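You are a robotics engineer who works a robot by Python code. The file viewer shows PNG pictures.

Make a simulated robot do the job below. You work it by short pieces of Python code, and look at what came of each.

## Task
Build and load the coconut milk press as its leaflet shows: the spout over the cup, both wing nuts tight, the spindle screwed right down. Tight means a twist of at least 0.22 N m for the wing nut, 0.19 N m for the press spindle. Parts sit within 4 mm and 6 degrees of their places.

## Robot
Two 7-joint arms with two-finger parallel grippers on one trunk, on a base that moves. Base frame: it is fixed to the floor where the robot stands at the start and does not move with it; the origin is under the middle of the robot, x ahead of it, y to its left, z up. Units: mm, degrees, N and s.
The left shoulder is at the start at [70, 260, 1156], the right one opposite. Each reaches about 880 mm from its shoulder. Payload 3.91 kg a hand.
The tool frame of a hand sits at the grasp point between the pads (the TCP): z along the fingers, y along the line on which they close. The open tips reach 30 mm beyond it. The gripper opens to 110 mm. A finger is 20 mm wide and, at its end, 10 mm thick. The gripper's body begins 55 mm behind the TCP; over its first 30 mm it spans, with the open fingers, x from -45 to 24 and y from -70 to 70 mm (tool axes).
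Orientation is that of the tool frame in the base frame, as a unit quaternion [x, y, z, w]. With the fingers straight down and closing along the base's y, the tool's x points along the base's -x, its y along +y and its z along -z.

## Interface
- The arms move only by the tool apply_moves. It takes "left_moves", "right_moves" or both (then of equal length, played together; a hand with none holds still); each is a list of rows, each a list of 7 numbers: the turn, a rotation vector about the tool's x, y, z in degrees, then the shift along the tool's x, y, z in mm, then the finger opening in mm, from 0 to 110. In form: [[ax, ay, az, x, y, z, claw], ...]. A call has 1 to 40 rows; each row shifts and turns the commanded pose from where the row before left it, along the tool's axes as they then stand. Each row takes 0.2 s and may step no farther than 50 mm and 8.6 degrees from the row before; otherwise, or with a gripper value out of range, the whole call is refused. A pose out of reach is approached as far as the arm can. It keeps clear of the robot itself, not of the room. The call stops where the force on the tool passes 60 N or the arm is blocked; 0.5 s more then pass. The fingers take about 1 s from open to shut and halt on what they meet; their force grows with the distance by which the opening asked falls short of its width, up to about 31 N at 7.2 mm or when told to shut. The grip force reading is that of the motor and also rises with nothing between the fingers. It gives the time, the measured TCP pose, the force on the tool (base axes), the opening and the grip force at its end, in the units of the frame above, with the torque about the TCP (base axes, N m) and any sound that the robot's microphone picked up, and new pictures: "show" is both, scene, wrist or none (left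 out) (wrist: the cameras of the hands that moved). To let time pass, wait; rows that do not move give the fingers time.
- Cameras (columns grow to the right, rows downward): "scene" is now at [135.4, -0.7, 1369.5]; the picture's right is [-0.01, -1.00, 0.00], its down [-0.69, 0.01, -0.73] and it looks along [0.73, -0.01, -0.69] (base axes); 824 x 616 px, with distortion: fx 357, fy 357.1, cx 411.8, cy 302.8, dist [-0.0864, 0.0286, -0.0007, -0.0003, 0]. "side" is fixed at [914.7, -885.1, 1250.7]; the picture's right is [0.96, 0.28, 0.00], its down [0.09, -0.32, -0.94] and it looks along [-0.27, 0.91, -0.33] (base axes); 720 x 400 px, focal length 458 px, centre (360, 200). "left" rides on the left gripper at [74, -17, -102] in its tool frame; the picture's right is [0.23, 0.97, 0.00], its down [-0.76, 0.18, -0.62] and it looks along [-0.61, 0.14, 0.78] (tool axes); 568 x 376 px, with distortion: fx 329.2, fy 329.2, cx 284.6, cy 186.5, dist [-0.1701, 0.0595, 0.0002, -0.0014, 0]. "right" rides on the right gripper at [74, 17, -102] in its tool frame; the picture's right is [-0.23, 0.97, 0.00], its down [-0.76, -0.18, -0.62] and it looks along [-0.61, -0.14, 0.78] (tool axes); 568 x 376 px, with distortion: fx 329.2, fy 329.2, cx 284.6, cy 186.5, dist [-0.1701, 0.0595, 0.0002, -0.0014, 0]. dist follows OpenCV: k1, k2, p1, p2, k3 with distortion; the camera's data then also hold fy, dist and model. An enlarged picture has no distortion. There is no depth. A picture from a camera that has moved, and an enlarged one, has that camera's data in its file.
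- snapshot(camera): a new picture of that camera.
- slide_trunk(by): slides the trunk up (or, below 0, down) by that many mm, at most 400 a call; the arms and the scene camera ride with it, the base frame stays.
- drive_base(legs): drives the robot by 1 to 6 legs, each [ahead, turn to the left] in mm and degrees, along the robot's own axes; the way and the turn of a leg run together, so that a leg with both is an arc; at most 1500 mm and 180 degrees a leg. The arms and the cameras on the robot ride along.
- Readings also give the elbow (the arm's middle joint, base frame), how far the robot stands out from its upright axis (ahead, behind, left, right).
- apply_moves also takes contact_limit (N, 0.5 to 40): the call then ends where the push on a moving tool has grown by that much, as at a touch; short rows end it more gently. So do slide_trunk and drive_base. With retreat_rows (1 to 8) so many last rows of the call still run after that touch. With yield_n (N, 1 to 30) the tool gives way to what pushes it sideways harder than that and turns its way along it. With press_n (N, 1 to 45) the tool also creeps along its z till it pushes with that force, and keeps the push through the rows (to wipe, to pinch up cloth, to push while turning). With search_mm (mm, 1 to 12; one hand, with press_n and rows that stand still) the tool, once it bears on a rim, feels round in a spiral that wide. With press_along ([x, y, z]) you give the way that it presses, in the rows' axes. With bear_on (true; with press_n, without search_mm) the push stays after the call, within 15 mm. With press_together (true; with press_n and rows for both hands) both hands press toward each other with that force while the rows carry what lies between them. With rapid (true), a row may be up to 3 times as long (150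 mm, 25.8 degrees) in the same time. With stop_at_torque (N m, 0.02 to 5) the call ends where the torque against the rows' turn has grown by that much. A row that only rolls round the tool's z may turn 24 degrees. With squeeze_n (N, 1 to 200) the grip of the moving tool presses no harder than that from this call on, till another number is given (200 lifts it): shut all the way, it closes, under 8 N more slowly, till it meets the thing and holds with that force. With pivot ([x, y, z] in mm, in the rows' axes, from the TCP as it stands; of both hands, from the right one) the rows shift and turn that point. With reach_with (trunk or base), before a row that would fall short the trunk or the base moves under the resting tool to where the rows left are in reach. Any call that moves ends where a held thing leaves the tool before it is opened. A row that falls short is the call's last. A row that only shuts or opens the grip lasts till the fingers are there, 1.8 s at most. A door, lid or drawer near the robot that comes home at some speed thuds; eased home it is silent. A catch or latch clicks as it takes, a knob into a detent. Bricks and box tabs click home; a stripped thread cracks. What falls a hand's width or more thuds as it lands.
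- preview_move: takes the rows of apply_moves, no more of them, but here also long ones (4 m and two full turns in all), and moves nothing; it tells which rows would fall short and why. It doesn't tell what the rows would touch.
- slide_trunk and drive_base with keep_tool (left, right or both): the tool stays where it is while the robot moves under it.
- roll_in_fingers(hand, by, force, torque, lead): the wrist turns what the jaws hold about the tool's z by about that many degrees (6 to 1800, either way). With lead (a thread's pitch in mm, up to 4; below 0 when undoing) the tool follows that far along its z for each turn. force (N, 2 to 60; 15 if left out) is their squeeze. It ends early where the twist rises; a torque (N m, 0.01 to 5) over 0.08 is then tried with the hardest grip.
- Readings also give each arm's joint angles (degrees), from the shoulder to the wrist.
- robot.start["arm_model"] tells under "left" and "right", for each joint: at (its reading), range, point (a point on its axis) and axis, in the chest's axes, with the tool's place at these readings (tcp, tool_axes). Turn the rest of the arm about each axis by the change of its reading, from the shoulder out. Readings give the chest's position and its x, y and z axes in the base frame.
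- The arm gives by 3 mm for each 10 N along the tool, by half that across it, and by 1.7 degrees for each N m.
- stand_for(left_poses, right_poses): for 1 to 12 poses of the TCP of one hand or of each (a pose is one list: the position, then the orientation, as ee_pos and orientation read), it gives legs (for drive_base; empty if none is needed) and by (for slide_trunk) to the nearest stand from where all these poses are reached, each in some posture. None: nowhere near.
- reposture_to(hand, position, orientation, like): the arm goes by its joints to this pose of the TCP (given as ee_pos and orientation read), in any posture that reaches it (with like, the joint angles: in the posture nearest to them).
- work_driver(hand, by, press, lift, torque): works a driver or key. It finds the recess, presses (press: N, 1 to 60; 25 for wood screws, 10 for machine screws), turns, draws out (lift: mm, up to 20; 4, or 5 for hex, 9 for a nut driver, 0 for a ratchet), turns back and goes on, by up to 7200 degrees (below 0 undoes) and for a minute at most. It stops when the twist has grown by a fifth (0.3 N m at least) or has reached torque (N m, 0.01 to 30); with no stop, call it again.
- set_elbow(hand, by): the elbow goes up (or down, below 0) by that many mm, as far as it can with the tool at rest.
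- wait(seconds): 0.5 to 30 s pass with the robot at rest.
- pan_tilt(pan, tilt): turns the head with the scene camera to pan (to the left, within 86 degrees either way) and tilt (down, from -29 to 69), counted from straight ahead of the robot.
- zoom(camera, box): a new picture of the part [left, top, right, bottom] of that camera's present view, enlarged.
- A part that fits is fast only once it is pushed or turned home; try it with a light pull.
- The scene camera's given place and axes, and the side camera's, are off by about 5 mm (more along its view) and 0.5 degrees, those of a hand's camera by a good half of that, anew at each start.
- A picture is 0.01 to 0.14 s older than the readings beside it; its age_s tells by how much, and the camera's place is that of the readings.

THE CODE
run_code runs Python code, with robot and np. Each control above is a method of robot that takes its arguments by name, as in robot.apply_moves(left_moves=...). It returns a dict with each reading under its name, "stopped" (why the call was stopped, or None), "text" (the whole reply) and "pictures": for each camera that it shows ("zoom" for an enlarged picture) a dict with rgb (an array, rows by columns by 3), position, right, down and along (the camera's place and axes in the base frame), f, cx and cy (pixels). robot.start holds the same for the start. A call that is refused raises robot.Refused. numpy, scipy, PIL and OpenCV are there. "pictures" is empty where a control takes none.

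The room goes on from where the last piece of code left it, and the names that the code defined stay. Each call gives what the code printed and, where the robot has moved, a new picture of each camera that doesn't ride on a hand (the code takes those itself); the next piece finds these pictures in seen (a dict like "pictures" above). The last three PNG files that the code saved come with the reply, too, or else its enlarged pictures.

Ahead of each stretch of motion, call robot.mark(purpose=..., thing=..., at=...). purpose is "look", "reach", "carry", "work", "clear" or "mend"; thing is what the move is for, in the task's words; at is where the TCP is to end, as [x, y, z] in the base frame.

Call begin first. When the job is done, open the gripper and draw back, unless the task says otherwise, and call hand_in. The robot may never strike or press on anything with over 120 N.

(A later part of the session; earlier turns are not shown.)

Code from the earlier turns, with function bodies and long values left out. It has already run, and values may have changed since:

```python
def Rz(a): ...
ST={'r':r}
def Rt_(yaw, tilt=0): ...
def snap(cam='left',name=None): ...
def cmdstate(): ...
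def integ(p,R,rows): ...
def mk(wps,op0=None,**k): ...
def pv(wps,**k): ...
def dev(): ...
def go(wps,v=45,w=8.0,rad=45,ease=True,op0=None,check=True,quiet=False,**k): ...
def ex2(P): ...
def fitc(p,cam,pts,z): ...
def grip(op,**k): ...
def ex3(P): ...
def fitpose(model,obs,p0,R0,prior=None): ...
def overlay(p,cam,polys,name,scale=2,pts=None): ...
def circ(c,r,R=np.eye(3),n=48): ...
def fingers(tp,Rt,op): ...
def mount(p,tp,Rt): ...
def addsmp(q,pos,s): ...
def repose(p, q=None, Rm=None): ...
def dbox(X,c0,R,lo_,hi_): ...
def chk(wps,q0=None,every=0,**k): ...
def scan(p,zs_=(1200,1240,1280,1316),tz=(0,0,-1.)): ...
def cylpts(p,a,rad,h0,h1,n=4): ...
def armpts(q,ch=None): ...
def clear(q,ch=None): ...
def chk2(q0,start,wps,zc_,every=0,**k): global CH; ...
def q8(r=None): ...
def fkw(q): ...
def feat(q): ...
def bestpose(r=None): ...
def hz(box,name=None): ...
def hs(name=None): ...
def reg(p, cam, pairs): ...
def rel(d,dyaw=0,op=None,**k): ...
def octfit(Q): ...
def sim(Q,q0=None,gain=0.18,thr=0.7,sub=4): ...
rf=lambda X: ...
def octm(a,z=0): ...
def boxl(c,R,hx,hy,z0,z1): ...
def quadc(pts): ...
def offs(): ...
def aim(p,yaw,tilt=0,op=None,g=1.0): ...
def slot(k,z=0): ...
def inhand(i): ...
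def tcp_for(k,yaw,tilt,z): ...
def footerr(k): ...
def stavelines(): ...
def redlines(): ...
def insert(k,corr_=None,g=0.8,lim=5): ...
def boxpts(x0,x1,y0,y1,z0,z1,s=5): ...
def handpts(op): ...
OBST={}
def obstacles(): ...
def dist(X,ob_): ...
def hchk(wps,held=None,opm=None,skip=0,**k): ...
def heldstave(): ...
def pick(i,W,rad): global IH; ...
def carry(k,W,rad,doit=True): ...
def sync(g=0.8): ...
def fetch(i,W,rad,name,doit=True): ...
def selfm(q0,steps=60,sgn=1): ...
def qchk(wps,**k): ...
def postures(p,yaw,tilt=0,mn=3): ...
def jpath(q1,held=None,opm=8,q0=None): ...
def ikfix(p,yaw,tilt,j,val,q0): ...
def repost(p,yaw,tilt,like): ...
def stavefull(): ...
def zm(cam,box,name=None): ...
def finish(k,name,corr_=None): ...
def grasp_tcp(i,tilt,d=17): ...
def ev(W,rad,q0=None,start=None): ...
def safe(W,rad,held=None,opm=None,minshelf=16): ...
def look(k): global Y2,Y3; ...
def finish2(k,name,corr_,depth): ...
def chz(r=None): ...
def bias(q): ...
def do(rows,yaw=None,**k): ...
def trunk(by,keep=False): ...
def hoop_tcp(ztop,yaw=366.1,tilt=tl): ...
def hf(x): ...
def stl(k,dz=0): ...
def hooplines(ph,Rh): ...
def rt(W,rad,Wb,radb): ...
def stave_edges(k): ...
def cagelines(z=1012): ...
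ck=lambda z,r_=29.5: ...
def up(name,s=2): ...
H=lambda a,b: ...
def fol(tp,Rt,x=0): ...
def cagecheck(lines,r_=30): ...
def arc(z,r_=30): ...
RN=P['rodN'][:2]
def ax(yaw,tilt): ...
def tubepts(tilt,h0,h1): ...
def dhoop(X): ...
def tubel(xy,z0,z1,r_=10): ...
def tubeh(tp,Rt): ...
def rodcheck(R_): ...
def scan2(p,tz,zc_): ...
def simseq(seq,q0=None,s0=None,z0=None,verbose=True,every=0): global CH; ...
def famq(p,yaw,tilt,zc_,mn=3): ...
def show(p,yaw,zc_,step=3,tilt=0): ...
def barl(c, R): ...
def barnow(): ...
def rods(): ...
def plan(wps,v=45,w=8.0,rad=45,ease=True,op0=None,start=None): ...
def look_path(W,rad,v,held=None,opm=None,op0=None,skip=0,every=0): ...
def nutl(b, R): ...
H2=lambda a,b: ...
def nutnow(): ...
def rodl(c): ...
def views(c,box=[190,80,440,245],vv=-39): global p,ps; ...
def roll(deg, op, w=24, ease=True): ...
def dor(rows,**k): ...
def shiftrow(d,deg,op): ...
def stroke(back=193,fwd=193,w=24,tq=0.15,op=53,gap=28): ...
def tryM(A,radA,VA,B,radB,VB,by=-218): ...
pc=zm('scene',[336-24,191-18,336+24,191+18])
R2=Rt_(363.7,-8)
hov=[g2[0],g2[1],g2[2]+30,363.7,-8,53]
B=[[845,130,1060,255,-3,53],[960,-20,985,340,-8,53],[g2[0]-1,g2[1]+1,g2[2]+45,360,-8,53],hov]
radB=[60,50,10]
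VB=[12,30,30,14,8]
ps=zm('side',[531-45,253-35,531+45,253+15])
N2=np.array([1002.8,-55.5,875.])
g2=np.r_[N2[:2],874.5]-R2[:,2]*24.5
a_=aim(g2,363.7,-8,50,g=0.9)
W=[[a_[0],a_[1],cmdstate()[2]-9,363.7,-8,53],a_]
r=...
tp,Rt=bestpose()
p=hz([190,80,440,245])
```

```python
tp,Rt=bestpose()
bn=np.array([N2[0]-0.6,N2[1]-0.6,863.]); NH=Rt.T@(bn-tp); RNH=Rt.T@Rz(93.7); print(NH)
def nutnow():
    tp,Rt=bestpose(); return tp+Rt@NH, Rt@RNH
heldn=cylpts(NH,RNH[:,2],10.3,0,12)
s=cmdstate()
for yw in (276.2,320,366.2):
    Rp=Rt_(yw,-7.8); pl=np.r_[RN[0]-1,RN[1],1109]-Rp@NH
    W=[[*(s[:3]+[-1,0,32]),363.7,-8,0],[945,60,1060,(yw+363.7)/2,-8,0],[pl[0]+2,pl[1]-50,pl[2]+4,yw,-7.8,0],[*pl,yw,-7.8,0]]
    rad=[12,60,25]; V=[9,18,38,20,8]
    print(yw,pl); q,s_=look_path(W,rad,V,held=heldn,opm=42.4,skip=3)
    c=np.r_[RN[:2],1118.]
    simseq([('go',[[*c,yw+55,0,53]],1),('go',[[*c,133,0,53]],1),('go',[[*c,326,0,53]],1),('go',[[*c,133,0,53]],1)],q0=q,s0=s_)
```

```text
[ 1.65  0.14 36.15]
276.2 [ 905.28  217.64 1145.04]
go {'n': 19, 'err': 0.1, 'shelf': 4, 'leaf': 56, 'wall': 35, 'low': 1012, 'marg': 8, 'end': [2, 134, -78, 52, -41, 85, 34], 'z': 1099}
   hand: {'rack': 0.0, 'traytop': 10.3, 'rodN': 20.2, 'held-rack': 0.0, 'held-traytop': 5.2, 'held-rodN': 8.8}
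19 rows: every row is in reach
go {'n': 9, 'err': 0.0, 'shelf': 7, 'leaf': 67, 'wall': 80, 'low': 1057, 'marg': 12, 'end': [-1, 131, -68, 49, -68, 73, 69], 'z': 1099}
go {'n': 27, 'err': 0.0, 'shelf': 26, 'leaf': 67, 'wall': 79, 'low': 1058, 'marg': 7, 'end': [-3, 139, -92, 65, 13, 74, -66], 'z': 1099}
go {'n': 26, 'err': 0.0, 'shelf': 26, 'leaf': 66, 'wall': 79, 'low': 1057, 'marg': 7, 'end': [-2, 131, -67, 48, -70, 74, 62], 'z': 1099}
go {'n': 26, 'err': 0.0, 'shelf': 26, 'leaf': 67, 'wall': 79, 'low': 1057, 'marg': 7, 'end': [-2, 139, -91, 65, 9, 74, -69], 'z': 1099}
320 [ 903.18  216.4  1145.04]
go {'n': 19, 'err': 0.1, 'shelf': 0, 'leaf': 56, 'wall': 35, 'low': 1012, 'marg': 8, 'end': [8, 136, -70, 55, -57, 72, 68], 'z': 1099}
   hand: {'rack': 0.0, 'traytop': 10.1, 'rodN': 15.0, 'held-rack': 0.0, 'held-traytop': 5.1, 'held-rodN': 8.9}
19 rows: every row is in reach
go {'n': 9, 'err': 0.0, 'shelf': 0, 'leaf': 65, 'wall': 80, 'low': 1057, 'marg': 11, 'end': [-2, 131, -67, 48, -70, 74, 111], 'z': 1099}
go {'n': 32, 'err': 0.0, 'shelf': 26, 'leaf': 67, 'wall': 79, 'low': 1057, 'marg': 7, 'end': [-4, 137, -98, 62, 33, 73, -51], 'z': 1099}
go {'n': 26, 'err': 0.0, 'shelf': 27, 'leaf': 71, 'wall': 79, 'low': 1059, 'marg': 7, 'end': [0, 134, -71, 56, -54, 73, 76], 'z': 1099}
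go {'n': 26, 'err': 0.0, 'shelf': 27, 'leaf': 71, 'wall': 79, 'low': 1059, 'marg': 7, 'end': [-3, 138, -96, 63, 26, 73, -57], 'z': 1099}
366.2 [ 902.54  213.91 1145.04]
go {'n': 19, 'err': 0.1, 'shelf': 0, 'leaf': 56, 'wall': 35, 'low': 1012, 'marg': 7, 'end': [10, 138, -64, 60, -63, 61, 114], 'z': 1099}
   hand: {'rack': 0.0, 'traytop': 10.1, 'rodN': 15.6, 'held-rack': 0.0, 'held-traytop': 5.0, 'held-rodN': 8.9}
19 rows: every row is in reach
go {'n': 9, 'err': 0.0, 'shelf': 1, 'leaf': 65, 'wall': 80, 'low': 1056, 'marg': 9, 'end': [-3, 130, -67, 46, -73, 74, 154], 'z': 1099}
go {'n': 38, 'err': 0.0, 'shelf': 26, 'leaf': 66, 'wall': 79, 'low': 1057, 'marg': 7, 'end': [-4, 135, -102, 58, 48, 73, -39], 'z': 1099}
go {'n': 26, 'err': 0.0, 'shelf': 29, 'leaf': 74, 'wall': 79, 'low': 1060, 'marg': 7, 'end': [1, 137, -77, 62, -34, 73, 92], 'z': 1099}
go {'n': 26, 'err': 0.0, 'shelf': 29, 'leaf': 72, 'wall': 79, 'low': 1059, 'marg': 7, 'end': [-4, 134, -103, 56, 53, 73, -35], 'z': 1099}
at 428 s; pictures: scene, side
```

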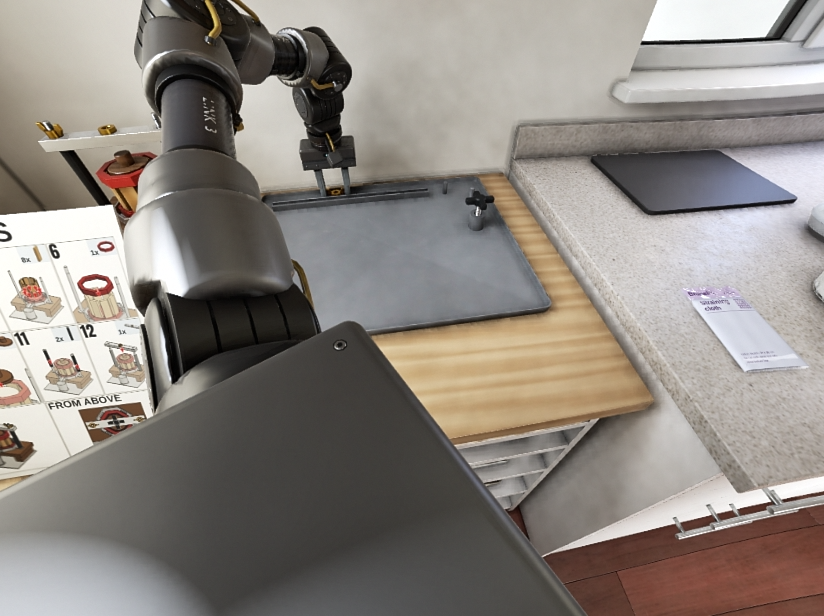

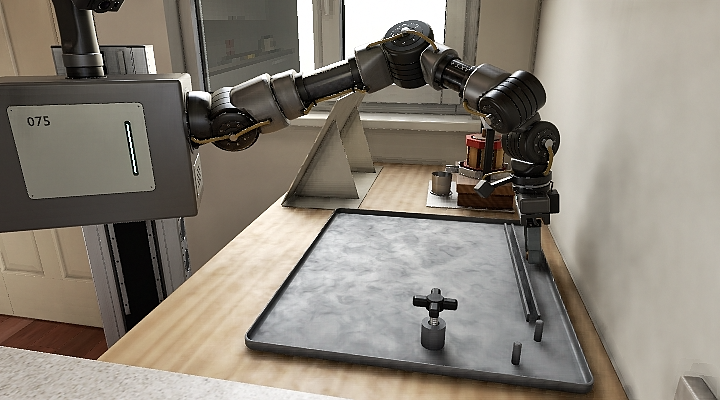

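```python
OBST['rack']=('box',np.array([978.,-90,869]),OBST['rack'][2],np.array([-9,-200,-6]),np.array([9,200,8]))
for yw in (276.2,310):
    Rp=Rt_(yw,-7.8); pl=np.r_[RN[0]-1,RN[1],1109]-Rp@NH
    show(pl,yw,1098.5,2,tilt=-7.8)
```

```text
-- [ 905.  218. 1145.] 1098.5 31
   [-13 124 -86  31 -72 108  -4] m6 sh25 lf61 wl82 [ 709   67 1278]
   [ -7 128 -79  37 -66  96   6] m17 sh12 lf64 wl82 [ 691   72 1303]
   [ -3 131 -77  43 -59  90  16] m16 sh7 lf65 wl81 [ 674   79 1321]
   [  1 133 -77  48 -49  86  26] m14 sh6 lf67 wl82 [ 659   85 1334]
   [  3 135 -78  52 -38  85  36] m12 sh7 lf68 wl81 [ 647   89 1344]
   [  4 136 -81  55 -27  84  46] m10 sh11 lf68 wl80 [ 638   93 1351]
   [  5 137 -84  57 -15  83  56] m9 sh17 lf69 wl81 [ 632   95 1355]
   [  5 138 -87  58  -2  83  66] m9 sh20 lf69 wl84 [ 628   98 1356]
   [  6 137 -90  58  10  83  76] m9 sh26 lf68 wl88 [ 627  102 1355]
   [  6 137 -93  56  22  83  86] m10 sh34 lf66 wl90 [ 629  106 1351]
   [  7 135 -95  54  34  84  96] m11 sh36 lf62 wl90 [ 631  113 1344]
   [  9 134 -97  50  45  86 106] m13 sh36 lf56 wl88 [ 635  122 1333]
   [ 11 131 -98  45  55  88 116] m15 sh37 lf49 wl84 [ 639  134 1319]
   [ 15 128 -96  39  64  93 126] m18 sh39 lf39 wl82 [ 645  147 1300]
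   [ 20 124 -91  33  70 103 136] m12 sh41 lf26 wl81 [ 652  160 1276]
   [167  56  94  31 -72 108  -4] m3 sh25 lf62 wl82 [ 709   67 1278]
-- [ 904.  217. 1145.] 1098.5 29
   [ -4 128 -72  36 -81  87  30] m3 sh3 lf62 wl98 [ 685   78 1307]
   [  2 131 -69  43 -74  80  40] m10 sh0 lf63 wl98 [ 666   88 1324]
   [  5 133 -70  49 -64  77  50] m13 sh0 lf64 wl97 [ 650   95 1338]
   [  6 136 -72  54 -54  76  60] m11 sh1 lf66 wl98 [ 637   98 1349]
   [  7 138 -75  58 -42  75  70] m9 sh4 lf70 wl97 [ 626   99 1358]
   [  7 139 -79  61 -29  76  80] m7 sh11 lf73 wl97 [ 619   98 1365]
   [  7 140 -83  63 -16  76  90] m6 sh15 lf75 wl98 [ 614   96 1369]
   [  6 141 -87  64  -3  76 100] m6 sh19 lf76 wl100 [ 613   95 1371]
   [  5 141 -91  64  11  76 110] m6 sh22 lf76 wl100 [ 614   94 1371]
   [  5 140 -95  62  24  76 120] m7 sh27 lf74 wl100 [ 618   95 1367]
   [  5 139 -98  60  37  75 130] m8 sh35 lf71 wl100 [ 623   98 1361]
   [   5  137 -101   56   49   76  140] m10 sh37 lf66 wl100 [ 629  104 1352]
   [   6  134 -104   51   60   76  150] m12 sh39 lf60 wl100 [ 635  113 1340]
   [   8  132 -105   45   70   78  160] m13 sh41 lf53 wl98 [ 641  125 1325]
   [  12  129 -103   39   78   83  170] m5 sh44 lf43 wl97 [ 646  141 1305]
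at 428 s; pictures: none, as the robot has not moved
```

```python
s=cmdstate(); yw=276.2; Rp=Rt_(yw,-7.8); pl=np.r_[RN[0]-1,RN[1],1109]-Rp@NH
for lift in ([-3,0,34],[-15,10,50],[-40,30,80]):
    W=[[*(s[:3]+[-1,0,20]),363.7,-8,0],[*(s[:3]+lift),363.7,-8,0]]
    res,qL,sL,z=simseq([('go',W,[8],dict(v=[9,14,12]))],verbose=False)
    for tgt in (pl,pl+[-35,-10,2],pl+[-10,-45,2],pl+[-45,-45,-10]):
        F=famq(tgt,yw,-7.8,1098.5); F=F[(F[:,1]>85)]
        if not len(F): print('none'); continue
        f=F[np.argmin(np.abs(F[:,4]-45))]
        jp,tr=jpath(f[:7],held=heldn,opm=42.4,q0=qL)
        print(lift,np.round(tgt-pl),np.round(f[:10]).astype(int),{k:v_ for k,v_ in jp.items() if v_<45},'maxtilt %.0f'%tr[:,3].max())
print(np.round(tr[::3]))
```

```text
[-3, 0, 34] [0. 0. 0.] [  9 134 -97  50  45  86 106  13  36  57] {'rack': 20, 'traytop': 34, 'tubeN': 43, 'bar': 23, 'rodN': 10, 'hwall': -33, 'low': 15, 'bracket': 34, 'wall': -9} maxtilt 23
[-3, 0, 34] [-35. -10.   2.] [   5  141 -101   64   45   78  101    6   37   77] {'rack': 20, 'traytop': 34, 'tubeN': 39, 'bar': 19, 'rodN': 11, 'hwall': -16, 'low': 15, 'shelf': 35, 'bracket': 37, 'wall': 5} maxtilt 18
[-3, 0, 34] [-10. -45.   2.] [  2 140 -95  63  45  78 106   7  24  78] {'rack': 20, 'traytop': 34, 'bar': 37, 'rodN': 32, 'hwall': -20, 'low': 15, 'shelf': 23, 'bracket': 27, 'wall': 3} maxtilt 19
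[-3, 0, 34] [-45. -45. -10.] [  -3  144 -103   73   54   69  106    3   32   88] {'rack': 20, 'traytop': 34, 'bar': 28, 'rodN': 30, 'hwall': -10, 'low': 15, 'shelf': 31, 'bracket': 43, 'wall': 11} maxtilt 16
[-15, 10, 50] [0. 0. 0.] [  9 134 -97  50  45  86 106  13  36  57] {'rack': 36, 'tubeN': 42, 'bar': 21, 'rodN': 9, 'hwall': -25, 'low': 31, 'bracket': 35, 'wall': -2} maxtilt 23
[-15, 10, 50] [-35. -10.   2.] [   5  141 -101   64   45   78  101    6   37   77] {'rack': 36, 'tubeN': 37, 'bar': 17, 'rodN': 10, 'hwall': -8, 'low': 31, 'shelf': 36, 'bracket': 37, 'wall': 14} maxtilt 18
[-15, 10, 50] [-10. -45.   2.] [  2 140 -95  63  45  78 106   7  24  78] {'rack': 36, 'bar': 37, 'rodN': 32, 'hwall': -12, 'low': 31, 'shelf': 23, 'bracket': 27, 'wall': 11} maxtilt 19
[-15, 10, 50] [-45. -45. -10.] [  -3  144 -103   73   54   69  106    3   32   88] {'rack': 36, 'bar': 27, 'rodN': 23, 'hwall': -2, 'low': 31, 'shelf': 31, 'wall': 19} maxtilt 17
[-40, 30, 80] [0. 0. 0.] [  9 134 -97  50  45  86 106  13  36  57] {'tubeN': 41, 'bar': 17, 'rodN': 7, 'hwall': -9, 'bracket': 35, 'wall': 14} maxtilt 24
[-40, 30, 80] [-35. -10.   2.] [   5  141 -101   64   45   78  101    6   37   77] {'tubeN': 35, 'bar': 14, 'rodN': 8, 'hwall': 11, 'shelf': 36, 'bracket': 37, 'wall': 33} maxtilt 19
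[-40, 30, 80] [-10. -45.   2.] [  2 140 -95  63  45  78 106   7  24  78] {'bar': 36, 'rodN': 32, 'hwall': 5, 'shelf': 23, 'bracket': 27, 'wall': 28} maxtilt 20
[-40, 30, 80] [-45. -45. -10.] [  -3  144 -103   73   54   69  106    3   32   88] {'bar': 25, 'rodN': 22, 'hwall': 17, 'shelf': 31, 'wall': 38} maxtilt 17
[[ 959.  -25.  979.    8.]
 [ 979.  -13.  977.   11.]
 [ 992.    5.  983.   14.]
 [ 996.   29.  996.   16.]
 [ 991.   55. 1015.   17.]
 [ 974.   84. 1040.   17.]
 [ 947.  114. 1069.   15.]
 [ 909.  144. 1101.   12.]
 [ 860.  173. 1136.    8.]]
at 428 s; pictures: none, as the robot has not moved
```

```python
s=cmdstate()
for yw in (196,216,236,256):
  for m1,f1 in (((950,-10,945),0.55),((930,20,950),0.8)):
    Rp=Rt_(yw,-7.8); pl=np.r_[RN[0]-1,RN[1],1108]-Rp@NH
    W=[[*(s[:3]+[-2,0,30]),363.7,-8,0],[*m1,363.7+(yw-363.7)*f1,-8,0],[900,110,1050,yw,-7.8,0],[pl[0]-12,pl[1]-35,pl[2]+3,yw,-7.8,0],[*pl,yw,-7.8,0]]
    rad=[12,40,60,20]; V=[9,18,30,36,18,8]
    print(yw,m1); q,s_=look_path(W,rad,V,held=heldn,opm=42.4,skip=8)
    print('     end',{k:int(x) for k,x in clear(q).items()})
```

```text
196 (950, -10, 945)
go {'n': 30, 'err': 0.1, 'shelf': 12, 'leaf': 54, 'wall': 36, 'low': 1012, 'marg': 6, 'end': [-6, 134, -85, 50, -16, 91, -27], 'z': 1099}
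   hand: {'rack': 9.0, 'traytop': 19.6, 'bar': 7.5, 'rodN': 10.2, 'wall': 11.6, 'held-rack': 6.8, 'held-traytop': 14.6, 'held-bar': 22.5, 'held-rodN': 7.7}
30 rows: every row is in reach
     end {'shelf': 26, 'bracket': 13, 'leaflet': 73, 'wall': 52}
196 (930, 20, 950)
go {'n': 31, 'err': 0.1, 'shelf': 12, 'leaf': 53, 'wall': 36, 'low': 1012, 'marg': 6, 'end': [-6, 134, -85, 50, -16, 91, -27], 'z': 1099}
   hand: {'rack': 9.0, 'traytop': 19.6, 'bar': 7.4, 'rodN': 10.2, 'wall': 11.6, 'held-rack': 6.9, 'held-traytop': 14.6, 'held-bar': 22.5, 'held-rodN': 7.7}
31 rows: every row is in reach
     end {'shelf': 26, 'bracket': 13, 'leaflet': 73, 'wall': 52}
216 (950, -10, 945)
go {'n': 28, 'err': 0.1, 'shelf': 11, 'leaf': 52, 'wall': 36, 'low': 1012, 'marg': 7, 'end': [-4, 133, -84, 49, -23, 92, -13], 'z': 1099}
   hand: {'rack': 9.0, 'traytop': 19.4, 'bar': 13.1, 'rodN': 15.8, 'held-rack': 6.9, 'held-traytop': 14.4, 'held-bar': 22.7, 'held-rodN': 7.7}
28 rows: every row is in reach
     end {'shelf': 26, 'bracket': 13, 'leaflet': 71, 'wall': 55}
216 (930, 20, 950)
go {'n': 29, 'err': 0.1, 'shelf': 11, 'leaf': 51, 'wall': 36, 'low': 1012, 'marg': 7, 'end': [-4, 133, -84, 49, -23, 92, -12], 'z': 1099}
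   hand: {'rack': 9.0, 'traytop': 19.4, 'bar': 13.1, 'rodN': 15.8, 'held-rack': 6.9, 'held-traytop': 14.4, 'held-bar': 22.7, 'held-rodN': 7.7}
29 rows: every row is in reach
     end {'shelf': 26, 'bracket': 13, 'leaflet': 71, 'wall': 55}
236 (950, -10, 945)
go {'n': 25, 'err': 0.1, 'shelf': 10, 'leaf': 50, 'wall': 36, 'low': 1012, 'marg': 8, 'end': [-2, 133, -82, 49, -29, 91, 2], 'z': 1099}
   hand: {'rack': 9.1, 'traytop': 19.7, 'bar': 15.1, 'rodN': 9.3, 'held-rack': 6.8, 'held-traytop': 14.7, 'held-bar': 22.9, 'held-rodN': 7.8}
25 rows: every row is in reach
     end {'shelf': 25, 'bracket': 12, 'leaflet': 69, 'wall': 62}
236 (930, 20, 950)
go {'n': 27, 'err': 0.1, 'shelf': 10, 'leaf': 49, 'wall': 36, 'low': 1012, 'marg': 8, 'end': [-2, 133, -82, 49, -29, 91, 2], 'z': 1099}
   hand: {'rack': 9.0, 'traytop': 19.3, 'bar': 8.5, 'rodN': 14.2, 'held-rack': 6.9, 'held-traytop': 14.3, 'held-bar': 22.9, 'held-rodN': 7.8}
27 rows: every row is in reach
     end {'shelf': 25, 'bracket': 12, 'leaflet': 69, 'wall': 62}
256 (950, -10, 945)
go {'n': 23, 'err': 0.1, 'shelf': 7, 'leaf': 48, 'wall': 36, 'low': 1012, 'marg': 8, 'end': [0, 133, -80, 49, -37, 89, 16], 'z': 1099}
   hand: {'rack': 9.0, 'traytop': 19.5, 'bar': 19.0, 'rodN': 12.2, 'held-rack': 6.9, 'held-traytop': 14.5, 'held-bar': 23.0, 'held-rodN': 7.8}
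23 rows: every row is in reach
     end {'shelf': 22, 'bracket': 10, 'leaflet': 69, 'wall': 71}
256 (930, 20, 950)
go {'n': 25, 'err': 0.1, 'shelf': 7, 'leaf': 47, 'wall': 36, 'low': 1012, 'marg': 8, 'end': [0, 133, -80, 49, -36, 89, 17], 'z': 1099}
   hand: {'rack': 8.9, 'traytop': 19.2, 'bar': 10.1, 'rodN': 7.1, 'held-rack': 6.9, 'held-traytop': 14.2, 'held-bar': 23.0, 'held-rodN': 7.8}
25 rows: every row is in reach
     end {'shelf': 22, 'bracket': 10, 'leaflet': 69, 'wall': 71}
at 428 s; pictures: scene, side
```

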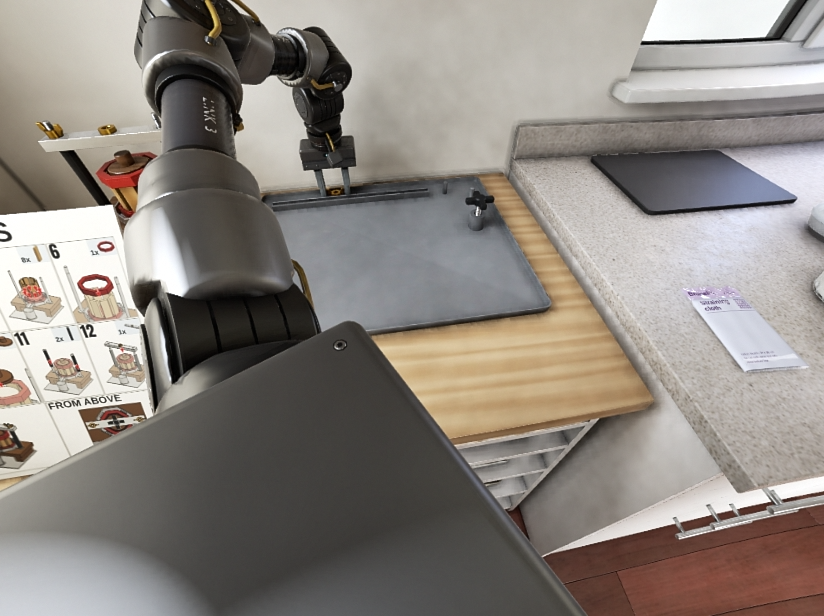

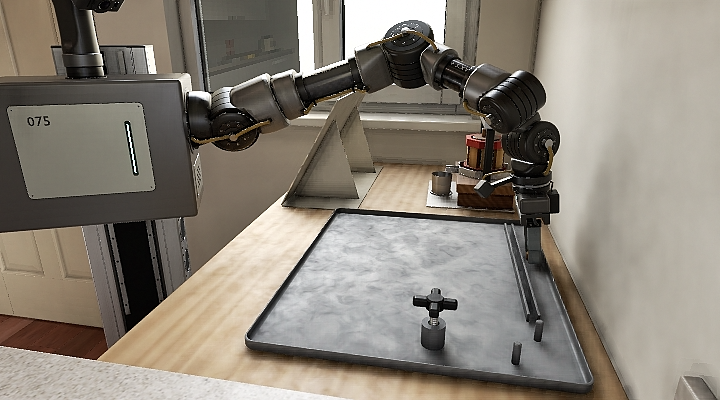

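```python
s=cmdstate(); yw=276.2; Rp=Rt_(yw,-7.8); pl=np.r_[RN[0]-1,RN[1],1109]-Rp@NH
tg=[]
for d in ([0,0,2],[-20,-15,3],[-35,-10,3],[-25,-30,3],[-40,-25,3]):
    F=famq(pl+d,yw,-7.8,1098.5); F=F[(F[:,1]>85)]
    for j5 in (35,50):
        tg.append((d,F[np.argmin(np.abs(F[:,4]-j5))]))
out=[]
for m1,y1 in [((930,-10,975),335),((900,10,990),320),((880,40,1020),310),((900,60,1050),305),((880,90,1060),300)]:
    W=[[*(s[:3]+[-2,0,32]),363.7,-8,0],[*m1,y1,-8,0]]
    res,qL,sL,z=simseq([('go',W,[14],dict(v=[9,20,22]))],verbose=False)
    for d,f in tg:
        jp,tr=jpath(f[:7],held=heldn,opm=42.4,q0=qL)
        sc=min(jp.get('hwall',60)-10,jp.get('shelf',60)-5,jp.get('bracket',60)-5,jp.get('rodN',60)+8,jp.get('bar',60),jp.get('wall',60)-10,jp.get('leaflet',60)-15)
        out.append((sc,m1,res[0]['marg'],np.round(qL).astype(int).tolist(),d,np.round(f[:7]).astype(int).tolist(),{k:v_ for k,v_ in jp.items() if v_<50},int(tr[:,0].max())))
for o in sorted(out,key=lambda o:-o[0])[:12]: print(o)
```

```text
(21, (880, 40, 1020), 15, [23, 131, -47, 96, -59, 35, 94], [-25, -30, 3], [3, 141, -99, 64, 48, 77, 106], {'tubeN': 44, 'bar': 23, 'rodN': 20, 'shelf': 26, 'bracket': 30, 'leaflet': 45}, 940)
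(21, (900, 60, 1050), 14, [18, 133, -47, 87, -59, 43, 82], [-25, -30, 3], [3, 141, -99, 64, 48, 77, 106], {'tubeN': 45, 'bar': 25, 'rodN': 21, 'hwall': 46, 'shelf': 26, 'bracket': 30}, 948)
(21, (880, 90, 1060), 11, [22, 136, -52, 88, -59, 45, 74], [-25, -30, 3], [3, 141, -99, 64, 48, 77, 106], {'tubeN': 44, 'bar': 24, 'rodN': 21, 'shelf': 26, 'bracket': 30}, 935)
(19, (880, 40, 1020), 15, [23, 131, -47, 96, -59, 35, 94], [-40, -25, 3], [2, 142, -102, 66, 51, 75, 106], {'tubeN': 39, 'bar': 19, 'rodN': 16, 'shelf': 30, 'bracket': 34, 'leaflet': 45}, 934)
(19, (900, 60, 1050), 14, [18, 133, -47, 87, -59, 43, 82], [-20, -15, 3], [5, 139, -99, 59, 48, 80, 106], {'tubeN': 40, 'bar': 19, 'rodN': 11, 'hwall': 41, 'shelf': 38, 'bracket': 31}, 952)
(19, (900, 60, 1050), 14, [18, 133, -47, 87, -59, 43, 82], [-40, -25, 3], [2, 143, -100, 68, 45, 75, 101], {'tubeN': 40, 'bar': 19, 'rodN': 16, 'shelf': 25, 'bracket': 33}, 937)
(19, (900, 60, 1050), 14, [18, 133, -47, 87, -59, 43, 82], [-40, -25, 3], [2, 142, -102, 66, 51, 75, 106], {'tubeN': 40, 'bar': 19, 'rodN': 16, 'shelf': 30, 'bracket': 34}, 943)
(18, (880, 40, 1020), 15, [23, 131, -47, 96, -59, 35, 94], [-40, -25, 3], [2, 143, -100, 68, 45, 75, 101], {'tubeN': 38, 'bar': 18, 'rodN': 15, 'shelf': 25, 'bracket': 33, 'leaflet': 45}, 928)
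(18, (880, 90, 1060), 11, [22, 136, -52, 88, -59, 45, 74], [-20, -15, 3], [5, 139, -99, 59, 48, 80, 106], {'tubeN': 39, 'bar': 18, 'rodN': 11, 'shelf': 38, 'bracket': 31}, 940)
(18, (880, 90, 1060), 11, [22, 136, -52, 88, -59, 45, 74], [-40, -25, 3], [2, 142, -102, 66, 51, 75, 106], {'tubeN': 38, 'bar': 18, 'rodN': 16, 'shelf': 30, 'bracket': 34}, 929)
(17, (900, 10, 990), 20, [19, 126, -42, 96, -58, 30, 107], [-40, -25, 3], [2, 143, -100, 68, 45, 75, 101], {'tubeN': 37, 'bar': 17, 'rodN': 16, 'shelf': 25, 'bracket': 33, 'leaflet': 43}, 942)
(17, (880, 40, 1020), 15, [23, 131, -47, 96, -59, 35, 94], [-20, -15, 3], [5, 139, -99, 59, 48, 80, 106], {'tubeN': 36, 'bar': 17, 'rodN': 11, 'hwall': 48, 'shelf': 38, 'bracket': 31, 'leaflet': 45}, 945)
at 428 s; pictures: none, as the robot has not moved
```

```python
out=[]
for T2 in [(905,90,1040),(900,120,1070),(920,70,1020),(890,120,1060)]:
    F=famq(np.array(T2,float),290,-7.8,1098.5); F=F[(F[:,1]>85)]
    if not len(F): print(T2,'none'); continue
    for j5 in (35,50,60):
        f=F[np.argmin(np.abs(F[:,4]-j5))]
        W2=[[pl[0]-10,pl[1]-42,pl[2]+2,yw,-7.8,0],[*pl,yw,-7.8,0]]
        res2,q2,s2,z=simseq([('go',W2,[22],dict(v=[18,20,8]))],q0=f[:7],s0=[*T2,290,-7.8,0],verbose=False)
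        for m1,y1 in [((940,-35,960),345),((915,-10,975),335)]:
            W=[[*(s[:3]+[-2,0,32]),363.7,-8,0],[*m1,y1,-8,0]]
            res,qL,sL,z=simseq([('go',W,[14],dict(v=[9,20,22]))],verbose=False)
            jp,tr=jpath(f[:7],held=heldn,opm=42.4,q0=qL)
            print(T2,m1,np.round(f[:8]).astype(int),{k:v_ for k,v_ in jp.items() if v_<50},int(tr[:,0].max()),{k:res2[0][k] for k in ('err','shelf','leaf','marg','end')})
```

```text
(905, 90, 1040) (940, -35, 960) [-14 143 -86  86  33  53 110   4] {'rack': 34, 'traytop': 48, 'tubeN': 46, 'bar': 25, 'rodN': 36, 'hwall': 46, 'low': 29, 'leaflet': 47} 960 {'err': 0.1, 'shelf': 28, 'leaf': 60, 'marg': 4, 'end': [8, 134, -96, 52, 40, 85, 101]}
(905, 90, 1040) (915, -10, 975) [-14 143 -86  86  33  53 110   4] {'rack': 49, 'tubeN': 46, 'bar': 27, 'rodN': 37, 'low': 42, 'leaflet': 42} 940 {'err': 0.1, 'shelf': 28, 'leaf': 60, 'marg': 4, 'end': [8, 134, -96, 52, 40, 85, 101]}
(905, 90, 1040) (940, -35, 960) [-21 142 -93  83  51  49 120   5] {'rack': 22, 'traytop': 36, 'tubeN': 37, 'bar': 18, 'rodN': 34, 'hwall': 36, 'low': 17, 'leaflet': 47} 972 {'err': 0.1, 'shelf': 31, 'leaf': 50, 'marg': 5, 'end': [11, 131, -98, 46, 55, 88, 116]}
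(905, 90, 1040) (915, -10, 975) [-21 142 -93  83  51  49 120   5] {'rack': 37, 'tubeN': 37, 'bar': 20, 'rodN': 35, 'low': 31, 'leaflet': 42} 952 {'err': 0.1, 'shelf': 31, 'leaf': 50, 'marg': 5, 'end': [11, 131, -98, 46, 55, 88, 116]}
(905, 90, 1040) (940, -35, 960) [-26 141 -97  81  61  46 125   6] {'rack': 16, 'traytop': 30, 'tubeN': 31, 'bar': 14, 'rodN': 32, 'hwall': 30, 'low': 11, 'leaflet': 47} 979 {'err': 0.1, 'shelf': 31, 'leaf': 49, 'marg': 6, 'end': [11, 131, -98, 45, 56, 88, 117]}
(905, 90, 1040) (915, -10, 975) [-26 141 -97  81  61  46 125   6] {'rack': 30, 'traytop': 44, 'tubeN': 32, 'bar': 16, 'rodN': 32, 'hwall': 44, 'low': 25, 'leaflet': 42} 960 {'err': 0.1, 'shelf': 31, 'leaf': 49, 'marg': 6, 'end': [11, 131, -98, 45, 56, 88, 117]}
(900, 120, 1070) (940, -35, 960) [-10 143 -90  81  35  58 110   4] {'rack': 38, 'tubeN': 42, 'bar': 22, 'rodN': 31, 'hwall': 41, 'low': 33, 'leaflet': 47} 964 {'err': 0.1, 'shelf': 28, 'leaf': 59, 'marg': 4, 'end': [8, 134, -97, 52, 41, 85, 102]}
(900, 120, 1070) (915, -10, 975) [-10 143 -90  81  35  58 110   4] {'tubeN': 44, 'bar': 24, 'rodN': 33, 'low': 46, 'leaflet': 42} 944 {'err': 0.1, 'shelf': 28, 'leaf': 59, 'marg': 4, 'end': [8, 134, -97, 52, 41, 85, 102]}
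(900, 120, 1070) (940, -35, 960) [-15 141 -97  78  52  55 120   6] {'rack': 30, 'traytop': 44, 'tubeN': 31, 'bar': 11, 'rodN': 25, 'hwall': 31, 'low': 25, 'leaflet': 47} 976 {'err': 0.1, 'shelf': 31, 'leaf': 51, 'marg': 6, 'end': [11, 131, -98, 46, 54, 88, 115]}
(900, 120, 1070) (915, -10, 975) [-15 141 -97  78  52  55 120   6] {'rack': 44, 'tubeN': 33, 'bar': 15, 'rodN': 27, 'hwall': 46, 'low': 38, 'leaflet': 42} 956 {'err': 0.1, 'shelf': 31, 'leaf': 51, 'marg': 6, 'end': [11, 131, -98, 46, 54, 88, 115]}
(900, 120, 1070) (940, -35, 960) [ -18  140 -100   76   61   53  125    7] {'rack': 25, 'traytop': 39, 'tubeN': 25, 'bar': 6, 'rodN': 21, 'hwall': 25, 'low': 20, 'leaflet': 47, 'wall': 49} 984 {'err': 0.1, 'shelf': 31, 'leaf': 49, 'marg': 7, 'end': [11, 131, -98, 45, 56, 88, 117]}
(900, 120, 1070) (915, -10, 975) [ -18  140 -100   76   61   53  125    7] {'rack': 39, 'tubeN': 27, 'bar': 9, 'rodN': 23, 'hwall': 40, 'low': 34, 'leaflet': 42} 964 {'err': 0.1, 'shelf': 31, 'leaf': 49, 'marg': 7, 'end': [11, 131, -98, 45, 56, 88, 117]}
(920, 70, 1020) (940, -35, 960) [-19 141 -84  84  38  50 115   6] {'rack': 27, 'traytop': 41, 'tubeN': 44, 'bar': 23, 'rodN': 36, 'hwall': 39, 'low': 22, 'leaflet': 47} 968 {'err': 0.1, 'shelf': 29, 'leaf': 57, 'marg': 5, 'end': [9, 133, -97, 50, 46, 85, 107]}
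(920, 70, 1020) (915, -10, 975) [-19 141 -84  84  38  50 115   6] {'rack': 42, 'tubeN': 43, 'bar': 22, 'rodN': 36, 'low': 36, 'leaflet': 42} 949 {'err': 0.1, 'shelf': 29, 'leaf': 57, 'marg': 5, 'end': [9, 133, -97, 50, 46, 85, 107]}
(920, 70, 1020) (940, -35, 960) [-23 141 -88  83  47  48 120   6] {'rack': 21, 'traytop': 35, 'tubeN': 41, 'bar': 21, 'rodN': 36, 'hwall': 33, 'low': 16, 'leaflet': 47} 974 {'err': 0.1, 'shelf': 30, 'leaf': 52, 'marg': 6, 'end': [10, 132, -98, 46, 53, 87, 114]}
(920, 70, 1020) (915, -10, 975) [-23 141 -88  83  47  48 120   6] {'rack': 36, 'tubeN': 40, 'bar': 20, 'rodN': 36, 'hwall': 46, 'low': 31, 'leaflet': 42} 956 {'err': 0.1, 'shelf': 30, 'leaf': 52, 'marg': 6, 'end': [10, 132, -98, 46, 53, 87, 114]}
(920, 70, 1020) (940, -35, 960) [-27 140 -91  81  56  45 125   7] {'rack': 15, 'traytop': 29, 'tubeN': 38, 'bar': 20, 'rodN': 36, 'hwall': 28, 'low': 10, 'leaflet': 47} 981 {'err': 0.1, 'shelf': 31, 'leaf': 49, 'marg': 7, 'end': [11, 131, -98, 45, 56, 88, 117]}
(920, 70, 1020) (915, -10, 975) [-27 140 -91  81  56  45 125   7] {'rack': 30, 'traytop': 44, 'tubeN': 36, 'bar': 18, 'rodN': 36, 'hwall': 40, 'low': 25, 'leaflet': 42} 963 {'err': 0.1, 'shelf': 31, 'leaf': 49, 'marg': 7, 'end': [11, 131, -98, 45, 56, 88, 117]}
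(890, 120, 1060) (940, -35, 960) [-12 143 -92  84  38  55 110   4] {'rack': 34, 'traytop': 48, 'tubeN': 41, 'bar': 23, 'rodN': 36, 'hwall': 46, 'low': 29, 'leaflet': 47} 961 {'err': 0.1, 'shelf': 29, 'leaf': 58, 'marg': 3, 'end': [8, 134, -97, 51, 43, 85, 104]}
(890, 120, 1060) (915, -10, 975) [-12 143 -92  84  38  55 110   4] {'rack': 48, 'tubeN': 45, 'bar': 27, 'rodN': 38, 'low': 42, 'leaflet': 42} 939 {'err': 0.1, 'shelf': 29, 'leaf': 58, 'marg': 3, 'end': [8, 134, -97, 51, 43, 85, 104]}
(890, 120, 1060) (940, -35, 960) [-15 143 -96  83  47  53 115   4] {'rack': 29, 'traytop': 43, 'tubeN': 36, 'bar': 19, 'rodN': 33, 'hwall': 41, 'low': 24, 'leaflet': 47} 966 {'err': 0.1, 'shelf': 30, 'leaf': 53, 'marg': 4, 'end': [10, 132, -98, 48, 51, 87, 112]}
(890, 120, 1060) (915, -10, 975) [-15 143 -96  83  47  53 115   4] {'rack': 43, 'tubeN': 39, 'bar': 22, 'rodN': 36, 'low': 37, 'leaflet': 42} 945 {'err': 0.1, 'shelf': 30, 'leaf': 53, 'marg': 4, 'end': [10, 132, -98, 48, 51, 87, 112]}
(890, 120, 1060) (940, -35, 960) [-18 141 -99  81  56  51 120   6] {'rack': 22, 'traytop': 36, 'tubeN': 30, 'bar': 14, 'rodN': 30, 'hwall': 35, 'low': 17, 'leaflet': 47} 973 {'err': 0.1, 'shelf': 31, 'leaf': 50, 'marg': 6, 'end': [11, 131, -98, 45, 56, 88, 116]}
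(890, 120, 1060) (915, -10, 975) [-18 141 -99  81  56  51 120   6] {'rack': 37, 'tubeN': 33, 'bar': 17, 'rodN': 33, 'low': 31, 'leaflet': 42} 952 {'err': 0.1, 'shelf': 31, 'leaf': 50, 'marg': 6, 'end': [11, 131, -98, 45, 56, 88, 116]}
at 428 s; pictures: none, as the robot has not moved
```

```python
T2=np.array([907,75,1035.]); F=famq(T2,305,-7.8,1098.5); F=F[(F[:,1]>85)]; f=F[np.argmin(np.abs(F[:,4]-36))]; print(np.round(f))
W=[[*(s[:3]+[-2,0,34]),363.7,-8,0],[915,-10,978,338,-8,0]]
look_path(W,[12],[9,20,22],held=heldn,opm=42.4,skip=3)
robot.mark(purpose='carry',thing='second wing nut',at=[float(x) for x in pl-[0,0,10]])
r=go(W,v=[9,20,22],rad=[12])
jp,tr=jpath(f[:7],held=heldn,opm=42.4); print(jp)
if not r['stopped'] and min(jp.values())>=25:
    repost(T2,305,-7.8,f[:7]); ST['op']=0
    W2=[[pl[0]-8,pl[1]-55,pl[2]+2,yw+4,-7.8,0],[*pl,yw,-7.8,0]]
    look_path(W2,[25],[18,20,8],held=heldn,opm=42.4)
b,Rn=nutnow()
p=hz([190,80,440,245]); p['rgb']=np.clip((p['rgb']/255.)**0.7*255,0,255).astype(np.uint8)
overlay(p,'left',nutl(b,Rn),'a.png',2)
```

```text
[ -25.  144.  -92.   86.   52.   45.  135.    3.   81.  107.  108.  676.
  -38. 1358.]
go {'n': 8, 'err': 0.1, 'shelf': 122, 'leaf': 42, 'wall': 36, 'low': 1011, 'marg': 19, 'end': [14, 123, -36, 94, -62, 26, 126], 'z': 1099}
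   hand: {'rack': 7.6, 'traytop': 9.7, 'held-rack': 7.1, 'held-traytop': 4.7}
8 rows: every row is in reach
stop: stopped in row 8 (left hand): the held thing left the tool; the commanded pose is now the measured one | tcp [948.5 -29.2 959. ] yaw 347.80 tilt -8.08 roll -0.06 open 0.0 grip 24.0 F [1.0, 0.0, 0.8] M [0.01, 0.04, 0.01]
   q [4.0, 118.7, -26.7, 85.8, -63.1, 24.6, 134.1] elbow [703.2, 94.8, 1266.3] chest z 1097.3 t 429.8
   >> left joints allow a turn about the tool's z of: [350.0, -40.0]
   >> stopped in row 8 (left hand): the held thing left the tool; the commanded pose is now the measured one
   meas-cmd [0. 0. 0.] [0.0, 0.0, 0.0] right [158.7, -520.7, 1146.1]
{'rack': 24, 'traytop': 38, 'bar': 48, 'hwall': 38, 'low': 19, 'leaflet': 47, 'wall': 58}
at 430 s; pictures: scene, side, a.png
```

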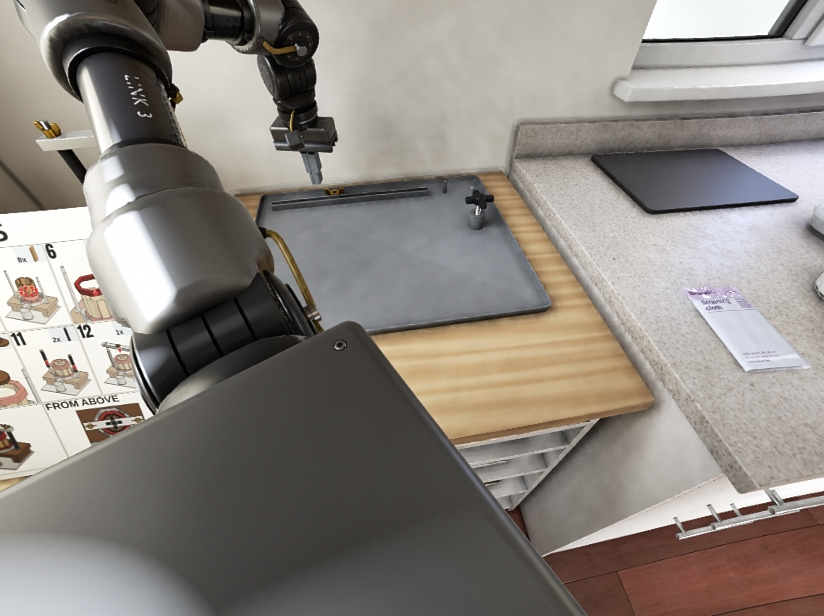

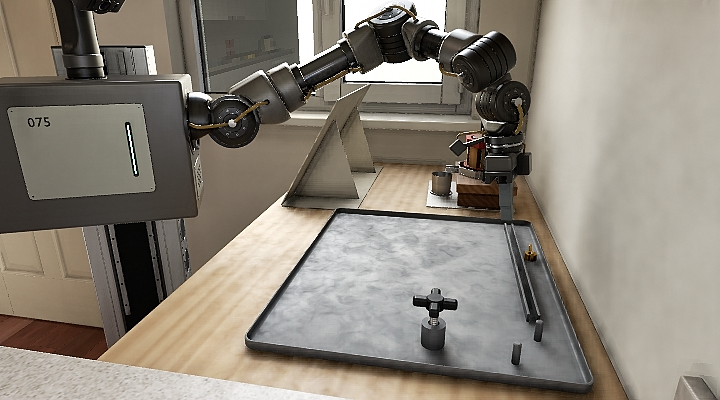

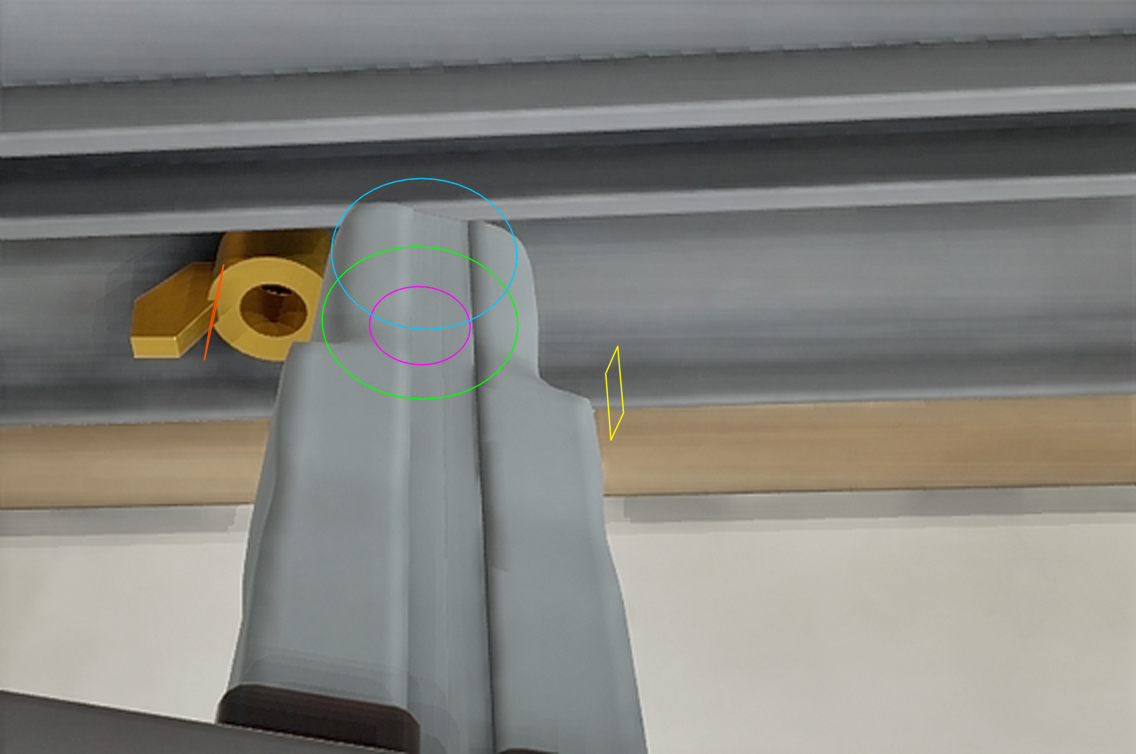

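```python
ST['cmd']=(bestpose()[0].copy(),Rt_(347.8,-8)); 
ps=zm('side',[531-27,253-15,531+27,253+15]); overlay(ps,'side',nutl(np.r_[N2[:2],863],Rz(93.7)),'b.png',2)
pc=zm('scene',[336-24,191-18,336+24,191+18]); overlay(pc,'scene',nutl(np.r_[N2[:2],863],Rz(93.7)),'c.png',1)
p=hz([190,110,310,190]); overlay(p,'left',nutl(np.r_[N2[:2],863],Rz(93.7)),'a.png',2)
print(ST['r']['text'])
```

```text
time: 429.8
left_ee_pos: [948.5, -29.2, 959.0]
left_orientation: [0.106, 0.992, -0.008, 0.07]
left_contact_force: [1.0, 0.0, 0.8]
left_moment: [0.01, 0.04, 0.01]
left_opening: 0.0
left_finger_force: 24.0
left_joint angles: [4.0, 118.7, -26.7, 85.8, -63.1, 24.6, 134.1]
left_elbow: [703.2, 94.8, 1266.3]
right_ee_pos: [158.7, -520.7, 1146.1]
right_orientation: [0.497, 0.868, 0.001, 0.0]
right_contact_force: [0.1, -0.2, -0.7]
right_moment: [0.03, 0.03, 0.01]
right_opening: 110.1
right_finger_force: 0.1
right_joint angles: [144.6, 30.2, -91.5, 125.0, -82.1, 53.3, -171.9]
right_elbow: [-89.1, -580.2, 1375.9]
left joints allow a turn about the tool's z of: [350.0, -40.0]
trunk travel left (down, up): [-608.0, 332.0]
robot x, y, heading: [139.2, -132.9, -60.0]
stands out: [392.0, 284.0, 800.0, 484.0]
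chest position: [141.9, -134.6, 1097.3]
chest axes: [[0.5045, -0.8634, -0.0022], [0.8634, 0.5045, -0.0013], [0.0023, -0.0012, 1.0]]
head pan, tilt: [55.1, 48.0]
stopped in row 8 (left hand): the held thing left the tool; the commanded pose is now the measured one
at 430 s; pictures: b.png, c.png, a.png
```

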